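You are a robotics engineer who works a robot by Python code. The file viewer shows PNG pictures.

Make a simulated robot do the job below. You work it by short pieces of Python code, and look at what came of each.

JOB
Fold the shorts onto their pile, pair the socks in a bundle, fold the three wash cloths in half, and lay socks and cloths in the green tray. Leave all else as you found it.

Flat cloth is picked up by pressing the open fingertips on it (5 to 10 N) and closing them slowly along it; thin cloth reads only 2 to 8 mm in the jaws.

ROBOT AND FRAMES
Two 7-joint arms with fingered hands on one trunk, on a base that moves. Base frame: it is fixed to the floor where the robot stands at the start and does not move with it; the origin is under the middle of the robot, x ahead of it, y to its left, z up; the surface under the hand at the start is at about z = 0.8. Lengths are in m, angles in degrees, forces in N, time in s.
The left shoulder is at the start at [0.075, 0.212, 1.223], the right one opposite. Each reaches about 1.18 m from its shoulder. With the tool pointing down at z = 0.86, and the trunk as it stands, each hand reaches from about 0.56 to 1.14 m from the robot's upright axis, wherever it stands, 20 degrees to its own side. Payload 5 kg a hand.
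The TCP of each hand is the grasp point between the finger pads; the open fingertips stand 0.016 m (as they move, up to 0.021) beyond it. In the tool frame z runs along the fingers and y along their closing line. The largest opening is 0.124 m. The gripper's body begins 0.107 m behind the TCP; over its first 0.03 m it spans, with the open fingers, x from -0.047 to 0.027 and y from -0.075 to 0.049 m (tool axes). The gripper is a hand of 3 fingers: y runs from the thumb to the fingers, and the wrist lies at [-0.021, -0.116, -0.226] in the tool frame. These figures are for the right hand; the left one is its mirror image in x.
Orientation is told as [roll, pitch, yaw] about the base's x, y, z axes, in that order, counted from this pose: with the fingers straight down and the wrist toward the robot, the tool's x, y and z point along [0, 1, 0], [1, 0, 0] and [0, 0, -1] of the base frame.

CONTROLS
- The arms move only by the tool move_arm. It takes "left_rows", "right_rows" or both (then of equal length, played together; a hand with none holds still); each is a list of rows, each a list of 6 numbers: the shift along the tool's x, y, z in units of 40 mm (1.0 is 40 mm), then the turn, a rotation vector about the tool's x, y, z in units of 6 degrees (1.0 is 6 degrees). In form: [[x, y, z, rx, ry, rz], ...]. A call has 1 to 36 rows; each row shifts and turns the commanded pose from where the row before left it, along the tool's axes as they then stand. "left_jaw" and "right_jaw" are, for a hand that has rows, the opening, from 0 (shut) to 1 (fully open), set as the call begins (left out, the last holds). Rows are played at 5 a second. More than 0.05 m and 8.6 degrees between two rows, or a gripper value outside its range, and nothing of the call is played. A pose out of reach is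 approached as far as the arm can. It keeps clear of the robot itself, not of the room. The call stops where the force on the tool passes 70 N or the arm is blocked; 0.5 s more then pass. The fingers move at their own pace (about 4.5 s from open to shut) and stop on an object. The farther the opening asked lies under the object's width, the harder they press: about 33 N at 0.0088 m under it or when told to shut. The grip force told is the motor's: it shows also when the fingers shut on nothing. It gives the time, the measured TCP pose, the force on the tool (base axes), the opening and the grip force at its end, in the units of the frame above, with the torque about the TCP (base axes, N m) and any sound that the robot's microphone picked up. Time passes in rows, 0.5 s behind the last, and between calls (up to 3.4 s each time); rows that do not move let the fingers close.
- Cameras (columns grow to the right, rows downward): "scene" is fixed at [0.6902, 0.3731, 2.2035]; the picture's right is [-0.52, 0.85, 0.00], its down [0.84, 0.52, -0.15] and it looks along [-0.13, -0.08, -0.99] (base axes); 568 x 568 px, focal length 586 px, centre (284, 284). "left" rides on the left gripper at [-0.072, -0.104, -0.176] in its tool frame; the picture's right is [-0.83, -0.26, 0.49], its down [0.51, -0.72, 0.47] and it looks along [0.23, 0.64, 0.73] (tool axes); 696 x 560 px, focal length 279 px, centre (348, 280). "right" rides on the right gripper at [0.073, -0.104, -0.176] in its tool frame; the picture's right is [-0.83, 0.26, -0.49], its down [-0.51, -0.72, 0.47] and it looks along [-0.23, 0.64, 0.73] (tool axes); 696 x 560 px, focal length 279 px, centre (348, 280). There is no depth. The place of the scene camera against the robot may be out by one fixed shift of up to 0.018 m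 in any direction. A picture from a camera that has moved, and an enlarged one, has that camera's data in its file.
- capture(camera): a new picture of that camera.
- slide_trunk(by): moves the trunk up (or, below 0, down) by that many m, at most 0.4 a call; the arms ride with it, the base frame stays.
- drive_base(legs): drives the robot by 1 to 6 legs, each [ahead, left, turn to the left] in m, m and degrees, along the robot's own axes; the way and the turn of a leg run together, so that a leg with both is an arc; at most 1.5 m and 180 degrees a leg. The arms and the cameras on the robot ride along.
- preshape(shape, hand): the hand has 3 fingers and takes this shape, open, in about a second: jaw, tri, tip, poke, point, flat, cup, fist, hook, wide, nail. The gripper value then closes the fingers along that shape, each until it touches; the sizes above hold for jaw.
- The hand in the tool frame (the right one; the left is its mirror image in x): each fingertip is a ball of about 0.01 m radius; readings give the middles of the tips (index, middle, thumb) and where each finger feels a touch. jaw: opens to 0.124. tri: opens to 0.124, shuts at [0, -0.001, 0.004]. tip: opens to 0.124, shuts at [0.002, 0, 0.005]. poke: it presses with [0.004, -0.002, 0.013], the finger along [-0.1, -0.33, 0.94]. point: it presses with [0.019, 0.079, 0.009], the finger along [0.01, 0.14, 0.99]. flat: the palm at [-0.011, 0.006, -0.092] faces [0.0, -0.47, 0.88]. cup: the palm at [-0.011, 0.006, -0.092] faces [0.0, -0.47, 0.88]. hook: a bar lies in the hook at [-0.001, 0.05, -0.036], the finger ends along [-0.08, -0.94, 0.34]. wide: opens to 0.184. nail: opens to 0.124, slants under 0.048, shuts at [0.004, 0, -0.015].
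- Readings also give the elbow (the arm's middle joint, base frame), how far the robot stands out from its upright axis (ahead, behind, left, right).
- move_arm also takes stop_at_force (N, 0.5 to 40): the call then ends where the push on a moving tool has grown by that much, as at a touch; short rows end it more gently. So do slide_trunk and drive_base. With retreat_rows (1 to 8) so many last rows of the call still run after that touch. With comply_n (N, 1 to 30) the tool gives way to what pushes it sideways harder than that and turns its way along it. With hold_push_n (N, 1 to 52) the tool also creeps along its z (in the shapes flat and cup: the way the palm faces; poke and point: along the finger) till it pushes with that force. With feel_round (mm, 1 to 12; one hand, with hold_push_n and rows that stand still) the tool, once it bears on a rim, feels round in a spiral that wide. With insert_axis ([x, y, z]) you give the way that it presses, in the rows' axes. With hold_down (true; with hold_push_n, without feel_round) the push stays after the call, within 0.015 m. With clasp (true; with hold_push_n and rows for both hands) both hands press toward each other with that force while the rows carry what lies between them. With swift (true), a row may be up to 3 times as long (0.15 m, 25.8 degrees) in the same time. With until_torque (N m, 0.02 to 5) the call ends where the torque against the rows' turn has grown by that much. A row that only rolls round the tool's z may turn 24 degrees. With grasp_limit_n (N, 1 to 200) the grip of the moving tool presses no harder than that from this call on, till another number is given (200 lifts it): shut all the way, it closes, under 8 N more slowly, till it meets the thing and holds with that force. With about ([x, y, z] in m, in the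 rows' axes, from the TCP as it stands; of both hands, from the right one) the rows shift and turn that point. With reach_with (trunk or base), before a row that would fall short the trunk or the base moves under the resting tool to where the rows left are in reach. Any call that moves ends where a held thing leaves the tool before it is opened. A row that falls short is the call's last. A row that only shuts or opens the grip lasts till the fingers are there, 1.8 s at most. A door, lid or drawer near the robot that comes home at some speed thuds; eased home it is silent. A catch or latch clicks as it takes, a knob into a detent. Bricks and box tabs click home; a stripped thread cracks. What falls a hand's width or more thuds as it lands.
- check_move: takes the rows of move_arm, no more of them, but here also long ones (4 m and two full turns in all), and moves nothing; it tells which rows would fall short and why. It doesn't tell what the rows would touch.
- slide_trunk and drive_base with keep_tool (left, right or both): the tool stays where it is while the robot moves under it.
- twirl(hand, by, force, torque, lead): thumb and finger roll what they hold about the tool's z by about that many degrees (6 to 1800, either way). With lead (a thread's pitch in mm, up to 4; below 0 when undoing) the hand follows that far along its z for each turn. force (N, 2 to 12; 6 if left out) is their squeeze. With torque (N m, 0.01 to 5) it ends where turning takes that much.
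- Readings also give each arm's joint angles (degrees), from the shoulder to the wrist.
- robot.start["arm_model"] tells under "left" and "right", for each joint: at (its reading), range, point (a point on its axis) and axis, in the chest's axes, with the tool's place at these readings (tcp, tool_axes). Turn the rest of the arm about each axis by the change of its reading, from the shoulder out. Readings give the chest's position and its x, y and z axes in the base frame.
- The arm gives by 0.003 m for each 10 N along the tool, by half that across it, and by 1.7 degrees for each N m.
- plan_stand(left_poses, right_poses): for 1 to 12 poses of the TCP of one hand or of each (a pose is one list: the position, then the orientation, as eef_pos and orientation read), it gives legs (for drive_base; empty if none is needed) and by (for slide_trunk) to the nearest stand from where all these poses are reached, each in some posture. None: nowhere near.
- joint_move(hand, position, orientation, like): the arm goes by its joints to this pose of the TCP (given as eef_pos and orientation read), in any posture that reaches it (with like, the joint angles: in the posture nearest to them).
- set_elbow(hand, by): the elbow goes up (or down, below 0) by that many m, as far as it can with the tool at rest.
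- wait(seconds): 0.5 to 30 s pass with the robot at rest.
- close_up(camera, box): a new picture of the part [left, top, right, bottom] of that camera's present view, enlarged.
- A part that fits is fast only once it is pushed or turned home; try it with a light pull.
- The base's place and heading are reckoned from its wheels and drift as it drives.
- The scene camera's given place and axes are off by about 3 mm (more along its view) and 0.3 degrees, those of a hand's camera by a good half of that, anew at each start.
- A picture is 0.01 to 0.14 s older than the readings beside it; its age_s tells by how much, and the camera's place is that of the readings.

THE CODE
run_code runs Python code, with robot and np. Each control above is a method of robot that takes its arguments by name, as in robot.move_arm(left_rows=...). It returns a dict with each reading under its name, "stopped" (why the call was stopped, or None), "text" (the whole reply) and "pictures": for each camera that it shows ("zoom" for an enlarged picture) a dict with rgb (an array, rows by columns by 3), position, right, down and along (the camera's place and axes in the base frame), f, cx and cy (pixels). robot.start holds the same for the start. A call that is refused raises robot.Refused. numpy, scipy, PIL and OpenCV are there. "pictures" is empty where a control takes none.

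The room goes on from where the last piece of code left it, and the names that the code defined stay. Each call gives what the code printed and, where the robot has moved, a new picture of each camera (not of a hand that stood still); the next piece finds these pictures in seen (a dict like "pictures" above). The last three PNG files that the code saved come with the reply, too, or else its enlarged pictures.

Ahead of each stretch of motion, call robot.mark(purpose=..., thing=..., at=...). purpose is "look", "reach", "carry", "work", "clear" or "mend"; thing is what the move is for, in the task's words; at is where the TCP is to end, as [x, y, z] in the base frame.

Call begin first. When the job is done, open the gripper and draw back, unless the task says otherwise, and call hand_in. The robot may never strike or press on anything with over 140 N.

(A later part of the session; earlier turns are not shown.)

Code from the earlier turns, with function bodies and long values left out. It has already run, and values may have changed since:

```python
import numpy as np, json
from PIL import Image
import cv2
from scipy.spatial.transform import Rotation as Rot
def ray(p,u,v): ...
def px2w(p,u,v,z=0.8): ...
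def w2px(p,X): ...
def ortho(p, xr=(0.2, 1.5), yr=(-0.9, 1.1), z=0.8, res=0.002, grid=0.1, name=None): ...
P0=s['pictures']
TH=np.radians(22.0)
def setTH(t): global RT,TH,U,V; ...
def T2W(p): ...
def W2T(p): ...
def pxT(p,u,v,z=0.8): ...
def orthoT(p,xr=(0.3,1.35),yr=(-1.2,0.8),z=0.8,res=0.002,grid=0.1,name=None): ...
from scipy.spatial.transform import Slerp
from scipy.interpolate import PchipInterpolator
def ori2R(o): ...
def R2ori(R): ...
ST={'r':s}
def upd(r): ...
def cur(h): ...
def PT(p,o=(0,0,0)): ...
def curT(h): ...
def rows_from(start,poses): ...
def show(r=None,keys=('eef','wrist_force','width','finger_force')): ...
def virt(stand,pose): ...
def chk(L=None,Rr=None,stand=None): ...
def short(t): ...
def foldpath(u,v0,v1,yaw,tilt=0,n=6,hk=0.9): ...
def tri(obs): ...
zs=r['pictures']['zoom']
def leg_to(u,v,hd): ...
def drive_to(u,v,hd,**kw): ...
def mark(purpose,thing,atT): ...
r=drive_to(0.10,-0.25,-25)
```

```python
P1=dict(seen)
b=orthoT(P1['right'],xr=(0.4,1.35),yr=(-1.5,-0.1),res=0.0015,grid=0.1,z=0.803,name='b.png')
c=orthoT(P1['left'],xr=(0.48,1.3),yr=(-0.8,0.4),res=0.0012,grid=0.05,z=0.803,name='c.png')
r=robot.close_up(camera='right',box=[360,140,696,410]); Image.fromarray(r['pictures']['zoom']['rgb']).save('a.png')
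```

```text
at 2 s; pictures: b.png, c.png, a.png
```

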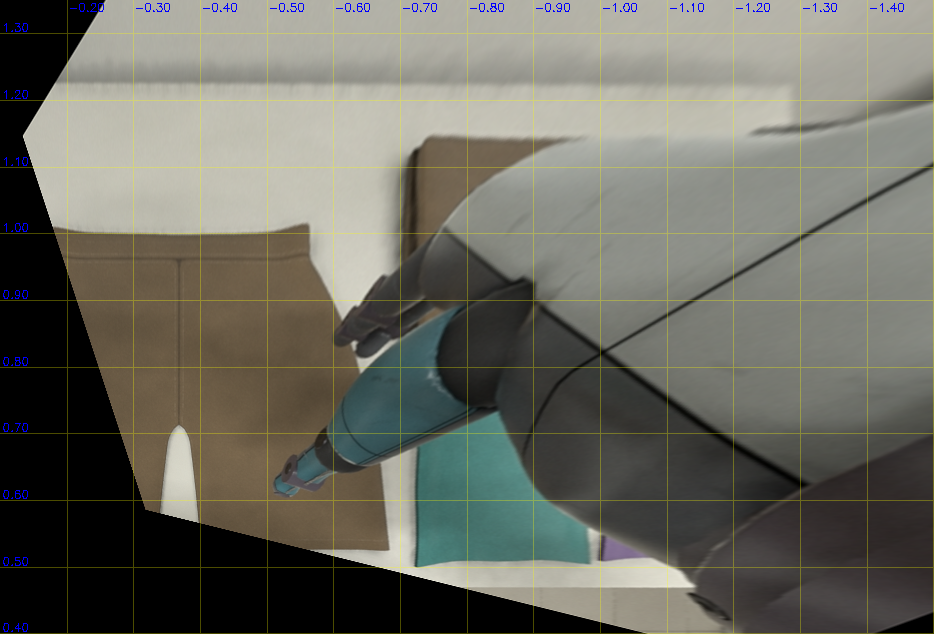

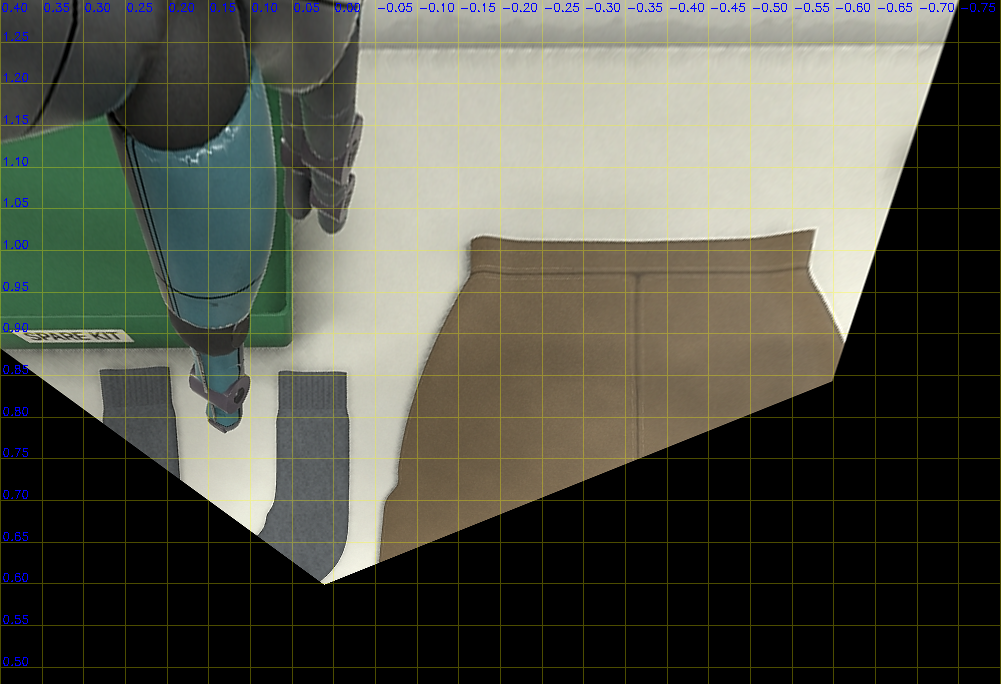

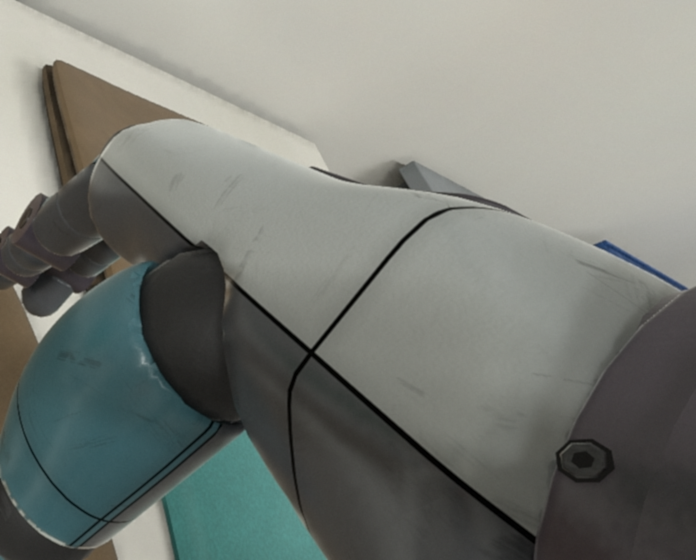

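```python
def path(start,wps,step=0.04,rstep=7.0,smooth=True):
    Ps=[start]+list(wps)
    pos=np.array([p for p,_ in Ps]); rots=Rot.from_matrix(np.array([R for _,R in Ps]))
    d=np.maximum(np.linalg.norm(np.diff(pos,axis=0),axis=1)/step,np.degrees((rots[1:]*rots[:-1].inv()).magnitude())/rstep)
    return pos,rots,np.maximum(d,1e-3)
def ease(n,ramp=2):
    w=np.ones(n)
    for i in range(min(ramp,n//2)):
        w[i]=w[-1-i]=(i+1)/(ramp+1)
    return np.cumsum(w)/w.sum()
def plan(L=None,R=None,step=0.04,rstep=7.0,n=None,sync=True,start=None):
    H={h:path((start or {}).get(h) or cur(h),w,step,rstep) for h,w in (('left',L),('right',R)) if w}
    if sync and len(H)==2 and len(L)==len(R):
        d=np.maximum(H['left'][2],H['right'][2]); H={h:(v[0],v[1],d) for h,v in H.items()}
    tot=max(v[2].sum() for v in H.values())
    n0=n or (int(np.ceil(tot))+2 if tot>1.5 else int(np.ceil(tot))+1)
    while True:
        out={};ok=True
        for h,(pos,rots,d) in H.items():
            t=np.r_[0,np.cumsum(d)]/d.sum(); t[-1]=1
            ts=np.clip(ease(n0),0,1)
            pp=PchipInterpolator(t,pos)(ts); rr=Slerp(t,rots)(ts).as_matrix()
            rows=rows_from((pos[0],rots[0].as_matrix()),list(zip(pp,rr)))
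            a=np.array(rows)
            if np.linalg.norm(a[:,:3],axis=1).max()*0.04>0.049 or np.linalg.norm(a[:,3:],axis=1).max()*6>8.5: ok=False
            out[h+'_rows']=rows
        if ok: return out
        n0+=1
def go(L=None,R=None,lj=None,rj=None,step=0.04,rstep=7.0,n=None,tail=0,dry=False,force=False,start=None,sync=True,**kw):
    pl=plan(L,R,step,rstep,n,sync,start)
    for k in pl: pl[k]=pl[k]+[[0.0]*6]*tail
    N=len(next(iter(pl.values())))
    if N>36: raise RuntimeError('too many rows %d'%N)
    t=robot.check_move(**pl)['text']
    if dry or ('every row is in reach' not in t and not force):
        print(N,'rows:',short(t))
        if not dry: raise RuntimeError('not moved')
        return
    if lj is not None: kw['left_jaw']=lj
    if rj is not None: kw['right_jaw']=rj
    return upd(robot.move_arm(**pl,**kw))
W=lambda w: w/0.124
mark('reach','shorts',(0.965,-0.182,0.82))
r=go([PT((0.965,-0.182,0.86))],[PT((0.58,-0.072,0.86))],lj=W(0.05),rj=W(0.05),tail=1); show()
print(r['left_fingertips'],r['right_fingertips'])
```

```text
t 7.3 stopped: None
left T [ 0.9648 -0.1826  0.8592] [ 0.2  0.  -0.1] F [0.  0.  0.4] w 0.0508 grip 0.2 q [58.1, 51.3, -25.2, 106.1, 30.3, -84.9, 51.2] elbow [0.58 0.17 0.97]
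right T [ 0.5808 -0.0736  0.8607] [ 0.2 -0.1 -0.2] F [0.2 0.  0.2] w 0.0496 grip 0.0 q [90.6, -10.7, -94.0, 115.4, 27.3, -105.6, 89.9] elbow [ 0.5  -0.53  1.  ]
base T [ 0.102 -0.243] -25.2 chest [ 0.153 -0.269  1.232]
[[-0.008, 0.0338, 0.0053], [0.0147, 0.0347, 0.0047], [0.0007, -0.0358, 0.0026]] [[0.0076, 0.0349, 0.0048], [-0.015, 0.036, 0.0048], [0.0003, -0.0361, 0.0045]]
at 7 s; pictures: scene, right, left
```

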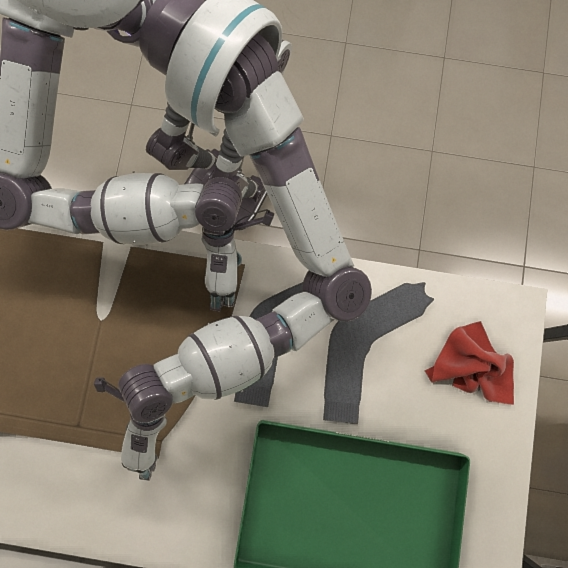

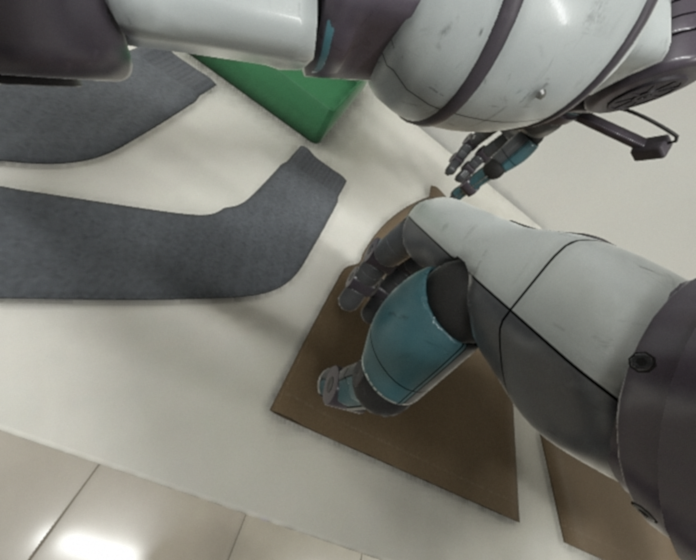

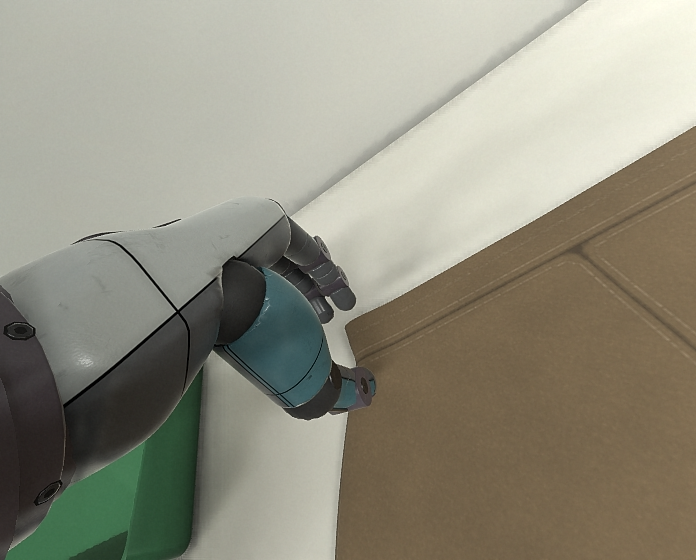

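```python
def tipsT(h):
    p,R=cur(h); return np.array([W2T(p+R@np.array(t)) for t in ST['r'][h+'_fingertips']])
def around(p,c,half=0.12,res=0.0005,z=0.803,marks=(),grid=0.02,name=None,hv=None):
    hv=hv or half
    xr=(c[0]-half,c[0]+half); yr=(c[1]-hv,c[1]+hv)
    im=orthoT(p,xr=xr,yr=yr,res=res,z=z,grid=grid)
    for m in marks:
        cv2.circle(im,(int((yr[1]-m[1])/res),int((xr[1]-m[0])/res)),int(0.009/res),(255,0,0),1)
    if name: Image.fromarray(im).save(name)
    return im
def side(ims,name):
    h=max(i.shape[0] for i in ims)
    Image.fromarray(np.hstack([np.pad(i,((0,h-i.shape[0]),(0,4),(0,0))) for i in ims])).save(name)
P2=dict(seen)
side([around(P2[h],curT(h)[0],marks=tipsT(h)) for h in ('left','right')],'a.png')
print('hem corner',tri([(P0['right'],49.5,477.5),(P2['right'],270.5,411.5)]))
print('waist corner',tri([(P1['left'],408.5,202.5),(P2['left'],345,327),(P0['left'],472,75)]))
```

```text
hem corner (array([ 0.52867317, -0.05488036,  0.78758468]), [array([-0. , -0.4]), array([-0. ,  0.3])])
waist corner (array([ 1.00458409, -0.16346046,  0.81130293]), [array([ 1.1, -1.4]), array([-0.1,  1.4]), array([-1.3,  0.9])])
at 7 s; pictures: a.png
```

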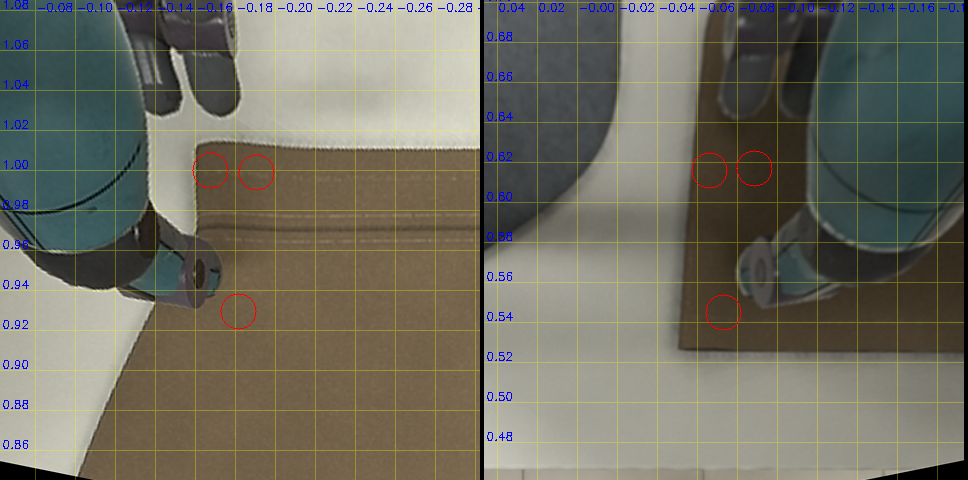

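```python
r=go([PT((0.961,-0.181,0.828))],[PT((0.577,-0.072,0.828))],step=0.02); show()
Z=[[0.0]*6]
r=upd(robot.move_arm(left_rows=Z*8,right_rows=Z*8,hold_push_n=7)); show()
print(r['left_fingertips'],r['right_fingertips'])
```

```text
t 8.6 stopped: None
left T [ 0.9616 -0.181   0.828 ] [ 0.2  0.  -0.1] F [ 0.5 -0.1  0.3] w 0.0508 grip 0.1 q [55.5, 51.1, -25.7, 105.3, 28.6, -82.0, 52.0] elbow [0.57 0.17 0.96]
right T [ 0.5769 -0.072   0.8275] [0.  0.4 0.3] F [ 0.1 -0.2  0.5] w 0.0496 grip 0.0 q [84.3, -9.6, -94.4, 114.0, 21.5, -105.0, 85.6] elbow [ 0.48 -0.53  0.96]
base T [ 0.102 -0.243] -25.2 chest [ 0.153 -0.269  1.233]
t 10.7 stopped: None
left T [ 0.9618 -0.1807  0.8168] [-0.1 -0.5  0.1] F [-0.4  1.2  8.3] w 0.0478 grip 0.0 q [54.5, 50.8, -25.7, 104.8, 27.6, -80.5, 52.4] elbow [0.56 0.17 0.96]
right T [ 0.5763 -0.0722  0.8163] [0.1 0.  0.3] F [ 0.8 -0.9  7.1] w 0.0496 grip 0.0 q [83.6, -9.2, -95.4, 113.5, 20.3, -104.0, 85.7] elbow [ 0.47 -0.53  0.96]
base T [ 0.102 -0.243] -25.2 chest [ 0.152 -0.269  1.233]
>> left_mean force: [-0.24, 0.33, 3.51]
>> right_mean force: [0.31, -0.25, 3.23]
[[-0.0092, 0.0338, 0.005], [0.0151, 0.034, 0.0047], [0.0002, -0.0365, 0.0043]] [[0.0076, 0.0349, 0.0048], [-0.015, 0.036, 0.0048], [0.0003, -0.0361, 0.0045]]
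at 11 s; pictures: scene, right, left
```

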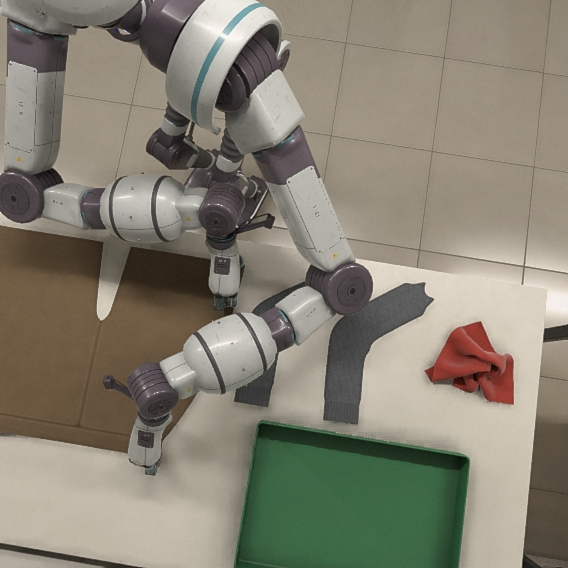

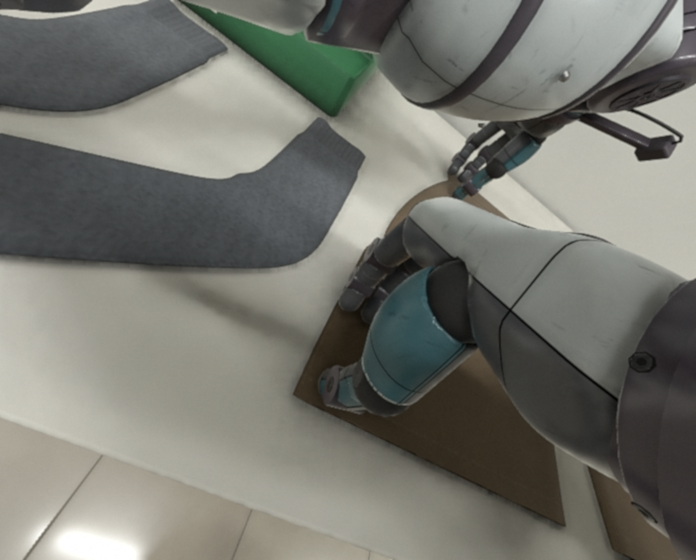

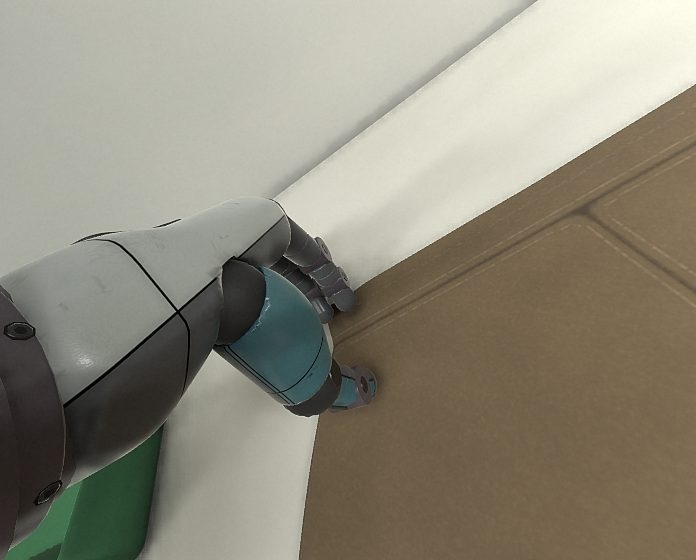

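```python
def pinch(l=None,r_=None,n=9,tail=3,f=7,**kw):
    "l, r_: shift of the TCP along tool y during the closing"
    if l is not None: kw.update(left_rows=[[0,l/n/0.04,0,0,0,0]]*n+Z*tail,left_jaw=0)
    if r_ is not None: kw.update(right_rows=[[0,r_/n/0.04,0,0,0,0]]*n+Z*tail,right_jaw=0)
    return upd(robot.move_arm(hold_push_n=f,**kw))
r=pinch(-0.02,0.02); show(); print(r['left_fingertips'],r['right_fingertips'])
a=robot.close_up(camera='left',box=[270,250,450,430])['pictures']['zoom']['rgb']
b=robot.close_up(camera='right',box=[260,250,440,430])['pictures']['zoom']['rgb']
side([a,b],'a.png')
```

```text
t 13.6 stopped: None
left T [ 0.9411 -0.1813  0.8163] [ 0.  -0.1 -0.1] F [-2.5  0.7  4.9] w 0.0 grip 32.9 q [52.6, 51.5, -25.2, 107.8, 27.6, -81.7, 53.8] elbow [0.55 0.18 0.96]
right T [ 0.5965 -0.0722  0.8168] [-0.   0.2  0.3] F [1.1 0.2 5. ] w 0.0 grip 33.0 q [84.0, -9.2, -94.1, 111.3, 20.8, -102.3, 84.0] elbow [ 0.47 -0.53  0.96]
base T [ 0.102 -0.243] -25.2 chest [ 0.152 -0.269  1.233]
>> left_mean force: [-1.46, -0.33, 5.75]
>> right_mean force: [0.85, 0.14, 6.14]
[[-0.0105, 0.009, 0.004], [0.016, 0.0032, 0.0037], [-0.0008, -0.0096, 0.0036]] [[0.009, 0.0054, 0.0051], [-0.0176, 0.006, 0.0046], [-0.0022, -0.0126, 0.003]]
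at 14 s; pictures: scene, right, left, a.png
```

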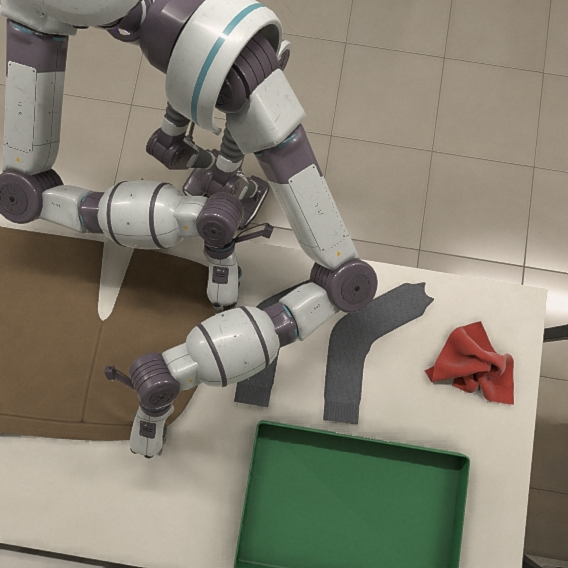

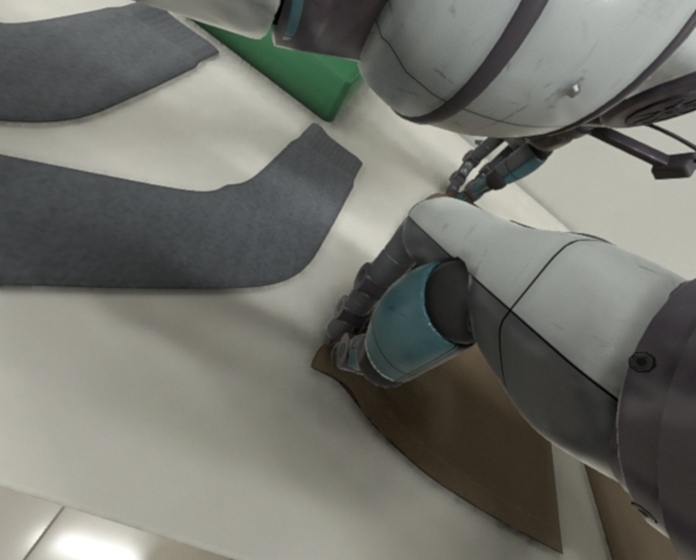

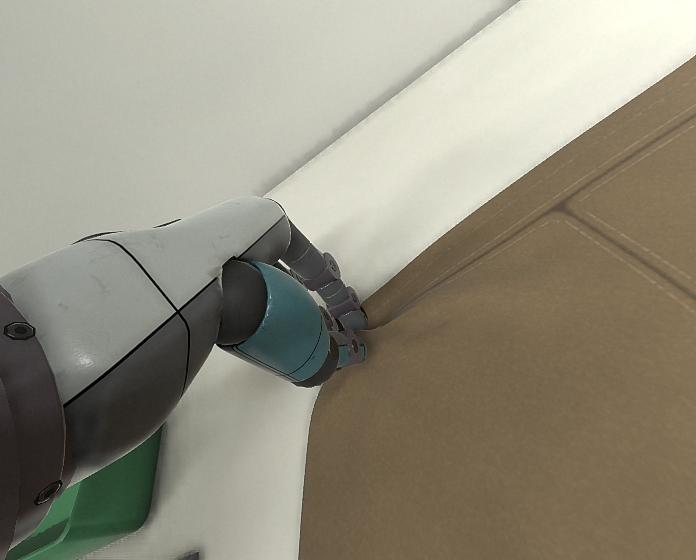

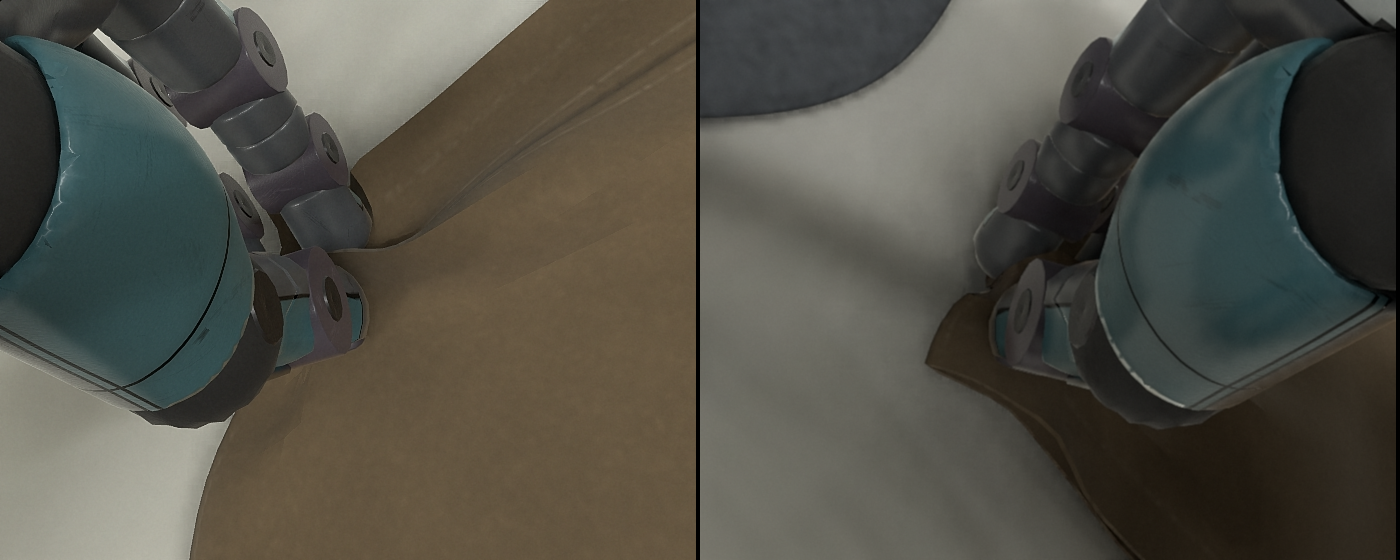

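```python
VC=-0.366
def arcv(u,v0,a,z0,z1,roll,hk=0.93):
    rr=v0-VC; a=np.radians(a)
    return PT((u,VC+rr*np.cos(a),z0+(z1-z0)*a/np.pi+hk*rr*np.sin(a)),(roll*min(1,a/np.radians(150)),0,0))
fl=lambda a: arcv(0.941,-0.181,a,0.816,0.827,45,0.88)
fr=lambda a: arcv(0.597,-0.072,a,0.816,0.832,45,0.9)
print(short(chk([fl(a) for a in range(20,181,20)],[fr(a) for a in range(20,181,20)])))
mark('work','shorts',(0.941,-0.551,0.827))
A=[15,30,45,60]
r=go([fl(a) for a in A],[fr(a) for a in A],step=0.028); show()
```

```text
every row is in reach
t 17.3 stopped: None
left T [ 0.9421 -0.2734  0.9573] [17.8  0.2  0.3] F [-1.2  0.  -0.2] w 0.0 grip 33.0 q [77.9, 39.6, -39.1, 105.0, 19.5, -111.6, 45.7] elbow [0.66 0.04 0.99]
right T [ 0.597  -0.2179  1.0474] [17.7 -0.3 -0.1] F [ 1.5 -0.8 -0.7] w 0.0 grip 33.1 q [105.9, 12.9, -75.6, 133.2, 50.4, -91.3, 93.3] elbow [ 0.47 -0.73  1.13]
base T [ 0.102 -0.243] -25.2 chest [ 0.153 -0.269  1.232]
at 17 s; pictures: scene, right, left
```

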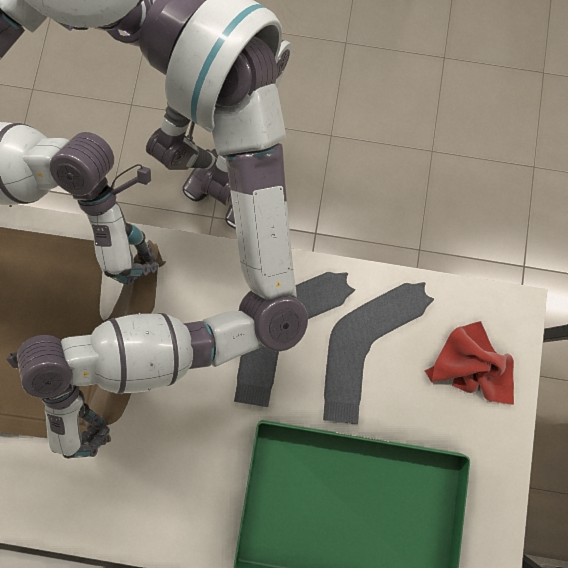

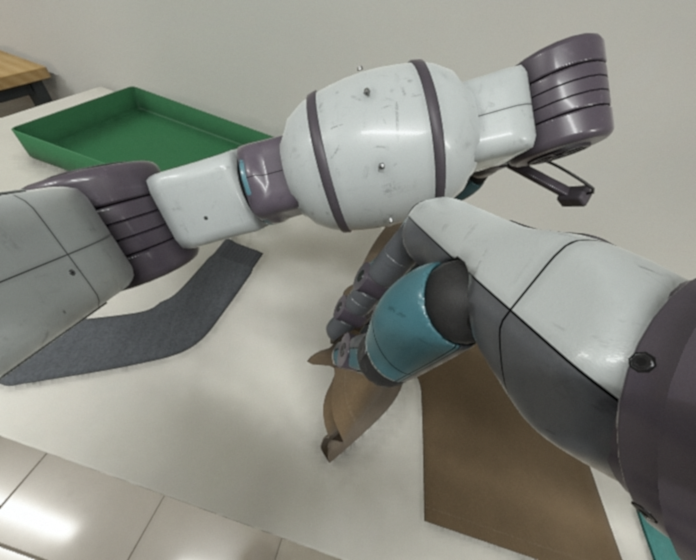

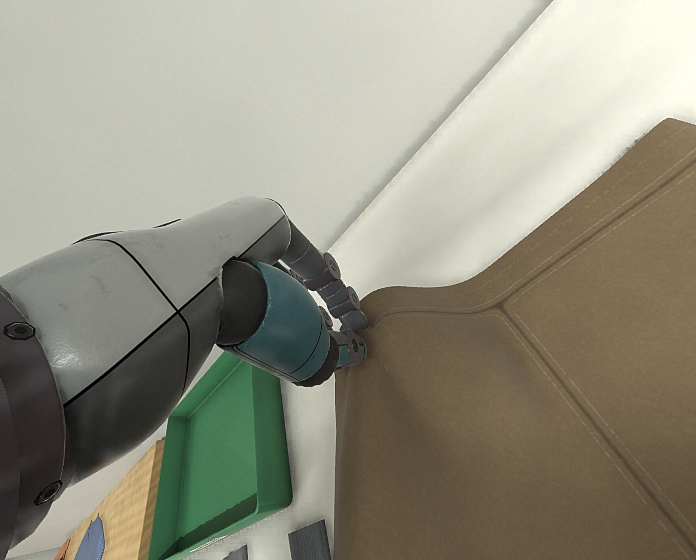

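```python
P3=dict(seen)
zs=robot.close_up(camera='scene',box=[60,200,220,360])['pictures']['zoom']
zr=robot.close_up(camera='right',box=[280,320,480,540])['pictures']['zoom']
zl=robot.close_up(camera='left',box=[30,420,200,560])['pictures']['zoom']
```

```text
at 18 s; pictures: 083_zoom.png, 084_zoom.png, 085_zoom.png
```

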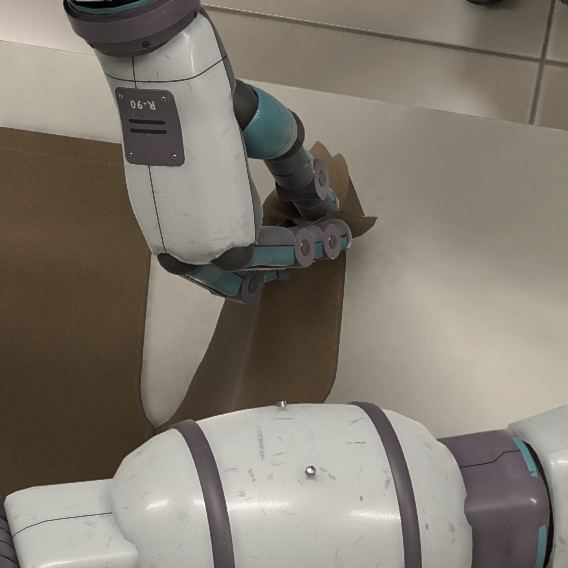

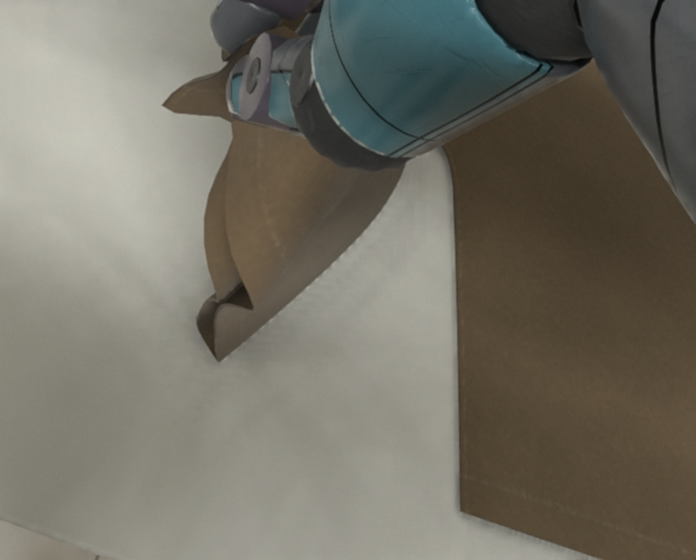

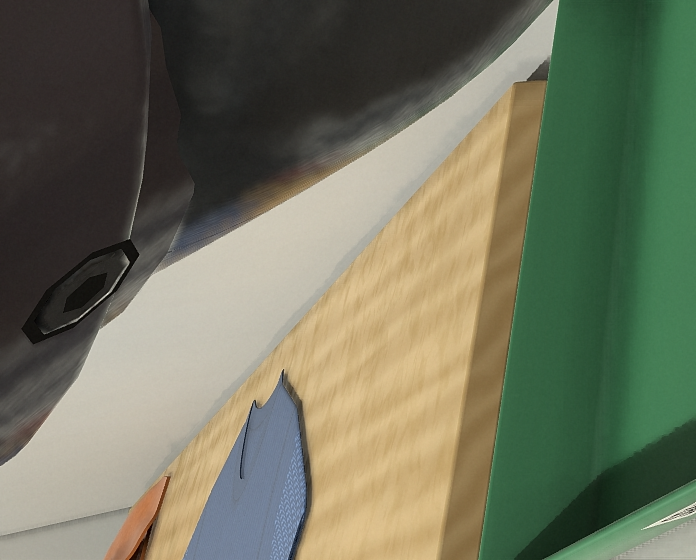

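```python
print(tri([(zr,218,361),(zs,318,141)]))
print(pxT(zr,218,361,0.803),pxT(zs,318,141,0.803))
print('right leg inner corner',pxT(zr,461,511,0.803), pxT(zr,461,511,0.806))
print('right waist corner',pxT(P3['left'],668,118,0.81),'seam',pxT(P3['left'],498,306,0.806))
```

```text
(array([ 0.53543027, -0.24786993,  0.93683805]), [array([20.8, -3.1]), array([12.2, -2.2])])
[ 0.55053487 -0.25835294  0.803     ] [ 0.51253762 -0.29108682  0.803     ]
right leg inner corner [ 0.52576588 -0.39419899  0.803     ] [ 0.52553021 -0.3928648   0.806     ]
right waist corner [ 1.01203622 -0.54437971  0.81      ] seam [ 0.96106269 -0.35047521  0.806     ]
at 18 s; pictures: none, as the robot has not moved
```

```python
def arc2(u,v0,v1,a,z0,z1,roll,hk):
    c=(v0+v1)/2; rr=(v0-v1)/2; a=np.radians(a)
    return PT((u,c+rr*np.cos(a),z0+(z1-z0)*a/np.pi+hk*abs(rr)*np.sin(a)),(roll*min(1,a/np.radians(150)),0,0))
fl=lambda a: arc2(0.941,-0.181,-0.535,a,0.816,0.827,45,0.86)
fr=lambda a: arc2(0.597,-0.072,-0.66,a,0.816,0.832,45,0.88)
A=[75,90,105,120,135,150,160]
r=go([fl(a) for a in A],[fr(a) for a in A],step=0.03); show()
```

```text
t 22.6 stopped: None
left T [ 0.9405 -0.5248  0.8776] [45.2  0.   0. ] F [-2.  -1.5  0.1] w 0.0 grip 33.1 q [102.7, 8.3, -84.2, 60.4, 24.6, -111.6, 52.9] elbow [ 0.69 -0.25  1.1 ]
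right T [ 0.5965 -0.6428  0.9172] [45.2  0.   0.1] F [ 3.3  0.5 -0.1] w 0.0 grip 33.0 q [71.5, 65.9, -54.3, 115.0, 102.7, -41.3, 19.2] elbow [ 0.05 -0.92  1.07]
base T [ 0.102 -0.243] -25.2 chest [ 0.153 -0.27   1.233]
at 23 s; pictures: scene, right, left
```

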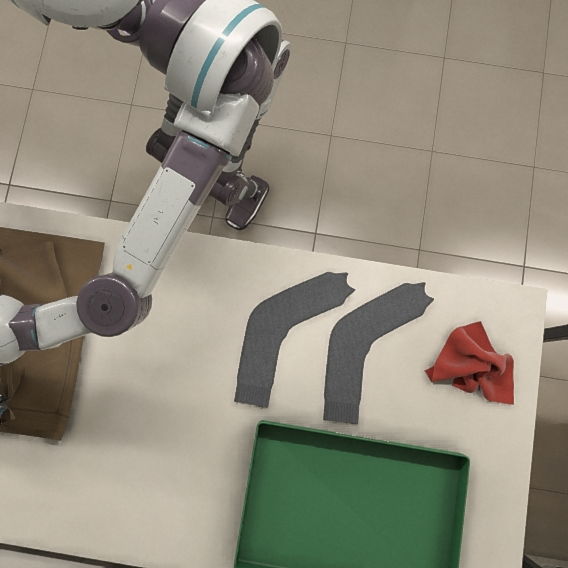

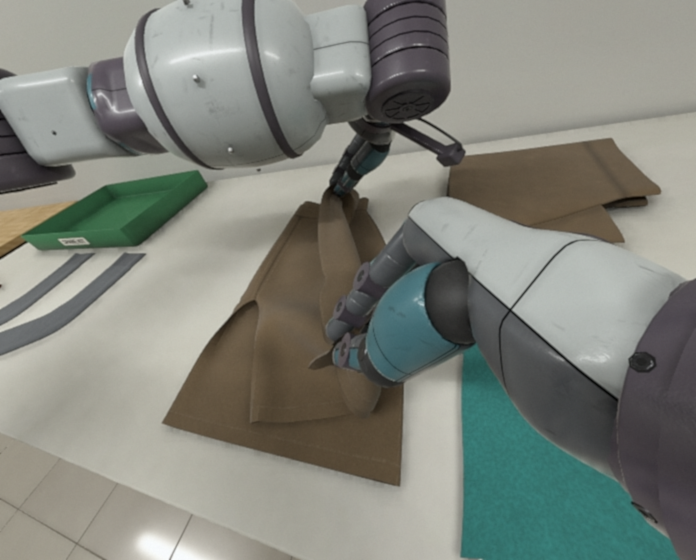

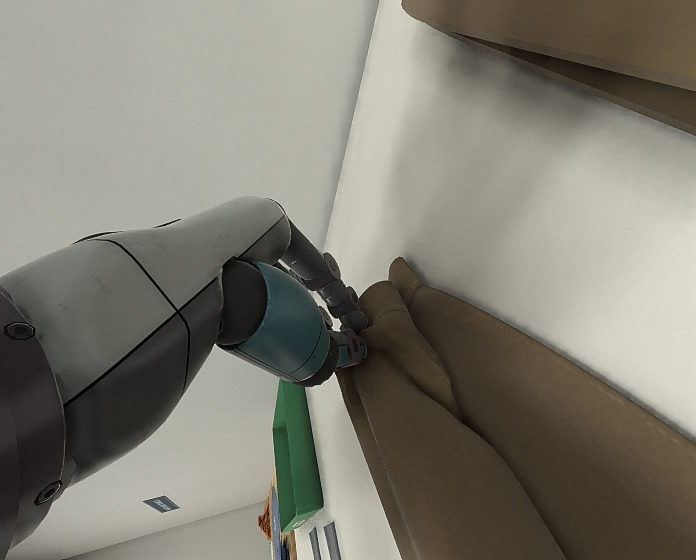

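```python
P4=dict(seen)
zs=robot.close_up(camera='scene',box=[0,200,260,460])['pictures']['zoom']
zr=robot.close_up(camera='right',box=[140,170,520,500])['pictures']['zoom']
zp=robot.close_up(camera='right',box=[430,110,690,290])['pictures']['zoom']
Image.fromarray(zr['rgb']).save('a.png'); Image.fromarray(zp['rgb']).save('b.png')
side([orthoT(zs,xr=(0.48,1.08),yr=(-0.75,-0.25),res=0.001,grid=0.05,z=0.806),orthoT(P4['right'],xr=(0.48,1.2),yr=(-1.1,-0.25),res=0.001,grid=0.05,z=0.806)],'c.png')
```

```text
at 23 s; pictures: a.png, b.png, c.png
```

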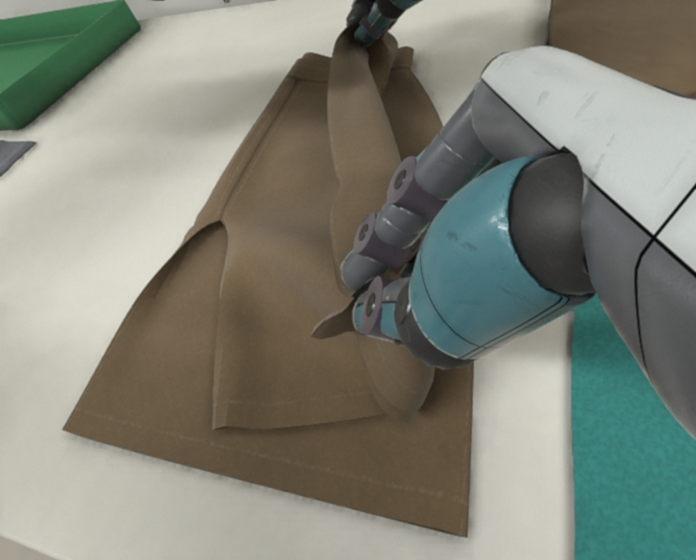

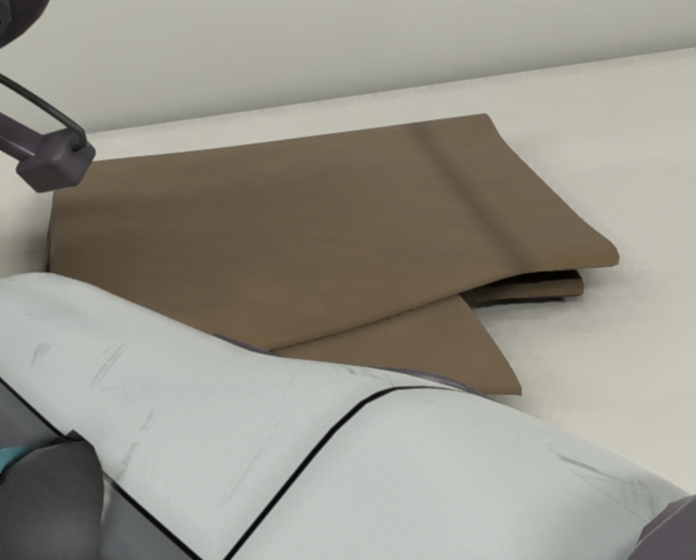

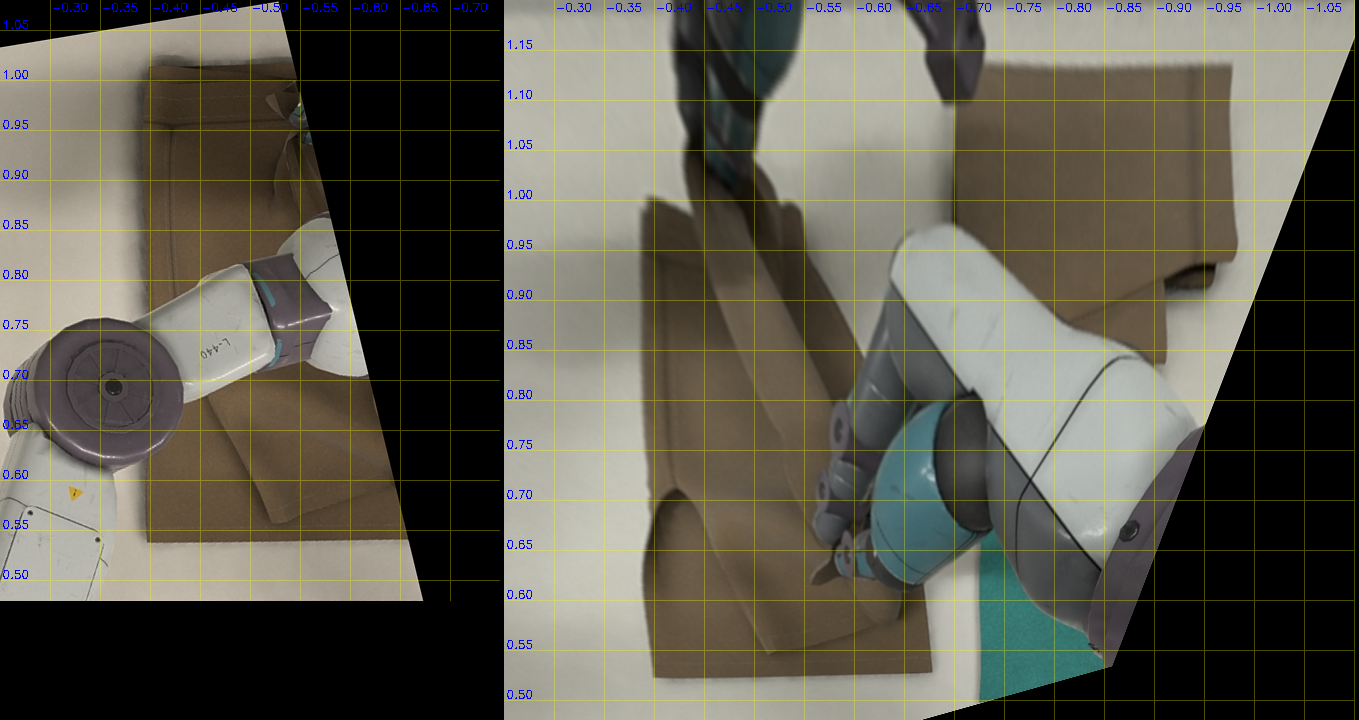

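```python
mark('mend','shorts',(0.941,-0.325,0.96))
Lw=[PT((0.941,-0.46,0.955),(40,0,0)),PT((0.941,-0.39,1.0),(35,0,0)),PT((0.941,-0.325,0.965),(30,0,0))]
Rw=[PT((0.597,-0.55,1.01),(40,0,0)),PT((0.597,-0.43,1.085),(35,0,0)),PT((0.597,-0.335,1.07),(30,0,0))]
r=go(Lw,Rw,step=0.03); show()
```

```text
t 26.2 stopped: None
left T [ 0.9409 -0.3239  0.9641] [30.1 -0.  -0.2] F [-0.1  0.2 -0.2] w 0.0 grip 33.0 q [115.1, 41.0, -92.1, 97.8, 44.4, -105.2, 66.9] elbow [0.73 0.01 1.2 ]
right T [ 0.5979 -0.3337  1.0706] [30.   0.2  0. ] F [ 1.  -0.8 -0.4] w 0.0 grip 33.0 q [98.7, 33.8, -65.2, 137.1, 59.2, -74.9, 83.1] elbow [ 0.34 -0.85  1.1 ]
base T [ 0.102 -0.243] -25.2 chest [ 0.153 -0.269  1.234]
at 26 s; pictures: scene, right, left
```

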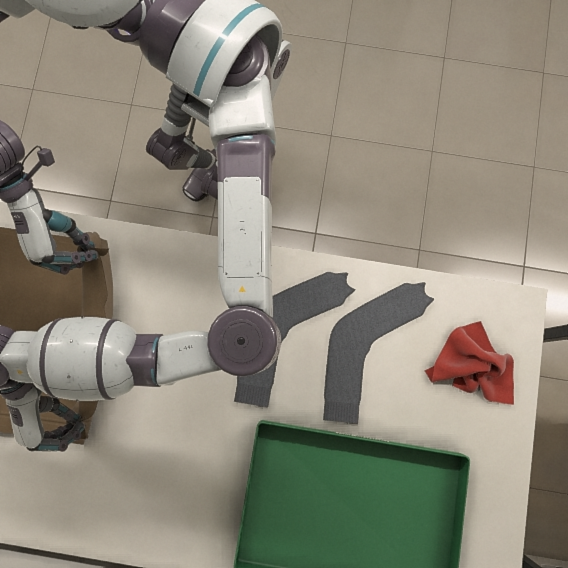

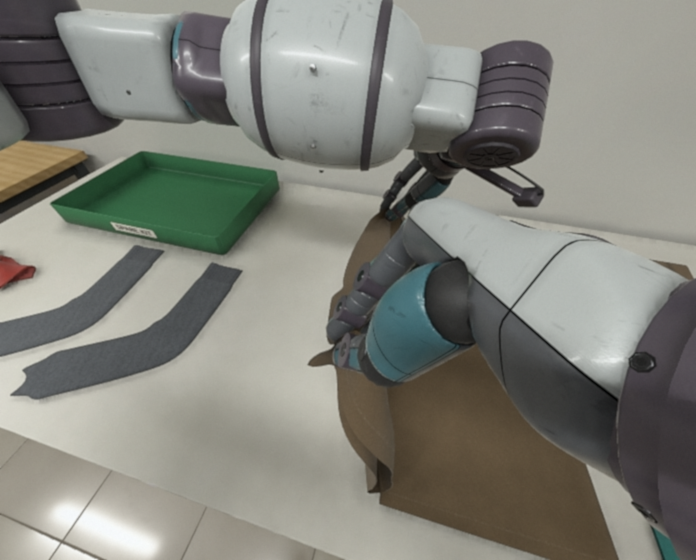

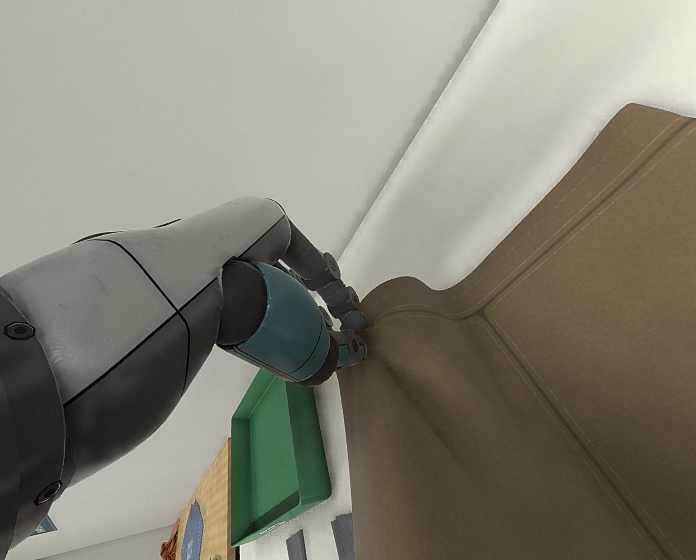

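```python
P5=dict(seen)
print('waist R',pxT(P5['left'],631,103,0.81),'seam',pxT(P5['left'],481,314,0.806))
print('inner corners',pxT(P5['right'],380,503,0.803),pxT(P5['right'],368,492,0.805),'outer hem',pxT(P4['right'],401,486,0.803))
mark('work','shorts',(0.941,-0.525,0.83))
Lw=[PT((0.941,-0.365,0.95),(35,0,0)),PT((0.941,-0.43,0.895),(42,0,0)),PT((0.941,-0.49,0.848),(45,0,0))]
Rw=[PT((0.597,-0.395,1.045),(35,0,0)),PT((0.597,-0.505,0.94),(42,0,0)),PT((0.597,-0.605,0.856),(45,0,0))]
r=go(Lw,Rw,step=0.028); show()
```

```text
waist R [ 1.01226225 -0.54657123  0.81      ] seam [ 0.96160658 -0.35028035  0.806     ]
inner corners [ 0.52663641 -0.39688466  0.803     ] [ 0.53339357 -0.37954943  0.805     ] outer hem [ 0.52905039 -0.67830246  0.803     ]
t 29.6 stopped: None
left T [ 0.9417 -0.4902  0.8491] [44.7  0.1  0.3] F [-1.6 -1.   0.3] w 0.0 grip 32.5 q [109.0, 12.1, -99.9, 64.9, 40.1, -106.4, 62.8] elbow [ 0.71 -0.22  1.14]
right T [ 0.5963 -0.6044  0.8559] [45.3 -0.2 -0.3] F [2.7 0.6 0.4] w 0.0 grip 32.8 q [71.2, 63.8, -62.2, 115.4, 96.6, -33.8, 21.2] elbow [ 0.06 -0.92  1.06]
base T [ 0.102 -0.243] -25.2 chest [ 0.153 -0.269  1.232]
at 30 s; pictures: scene, right, left
```

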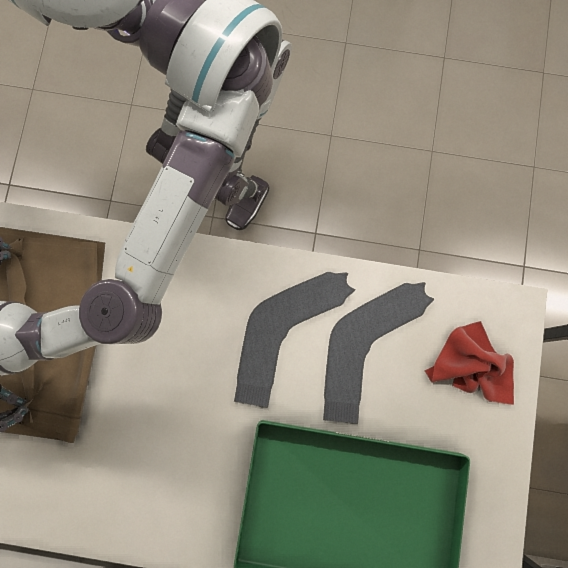

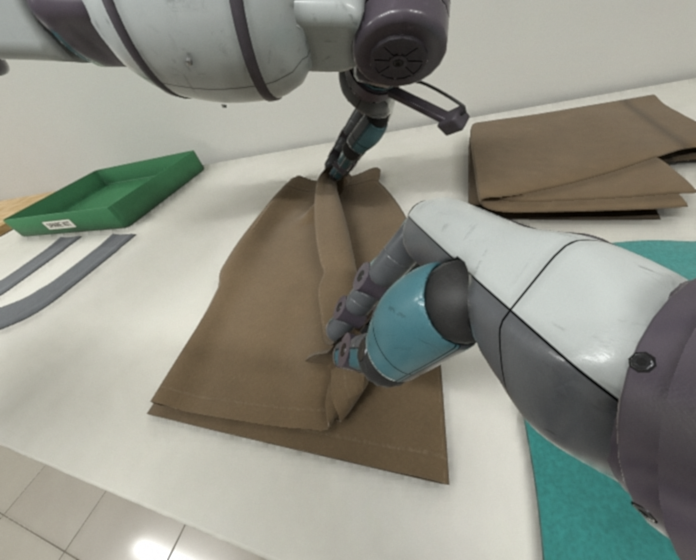

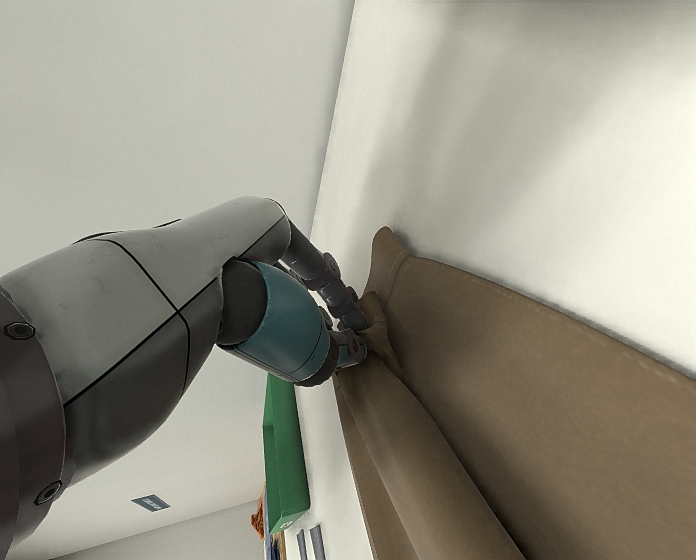

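```python
P6=dict(seen)
zp2=robot.close_up(camera='right',box=[450,70,696,250])['pictures']['zoom']
Image.fromarray(zp2['rgb']).save('b.png')
print('far right',tri([(P6['right'],656,95),(P4['right'],611.5,138.5),(P0['right'],524,219.5)]))
print('far left',tri([(P6['right'],471,125),(P1['right'],386,169),(P0['right'],471,192)]))
zs=robot.close_up(camera='scene',box=[0,200,260,460])['pictures']['zoom']
side([orthoT(zs,xr=(0.48,1.08),yr=(-0.75,-0.25),res=0.001,grid=0.05,z=0.806),orthoT(P6['right'],xr=(0.48,1.2),yr=(-1.1,-0.25),res=0.001,grid=0.05,z=0.806)],'c.png')
for rl,rr_ in [(50,70),(48,65),(45,60)]:
    go([PT((0.941,-0.532,0.83),(rl,0,0))],[PT((0.59,-0.662,0.836),(rr_,0,0))],dry=True)
```

```text
far right (array([ 1.09601717, -0.96236139,  0.8232252 ]), [array([ 0.2, -1.6]), array([ 0.6, -0.4]), array([-0.8,  0.7])])
far left (array([ 1.09015044, -0.70239838,  0.82901486]), [array([ 0.6, -3.3]), array([-0.4,  2. ]), array([-1.1,  0.1])])
6 rows: every row is in reach
5 rows: every row is in reach
5 rows: every row is in reach
at 30 s; pictures: scene, b.png, c.png
```

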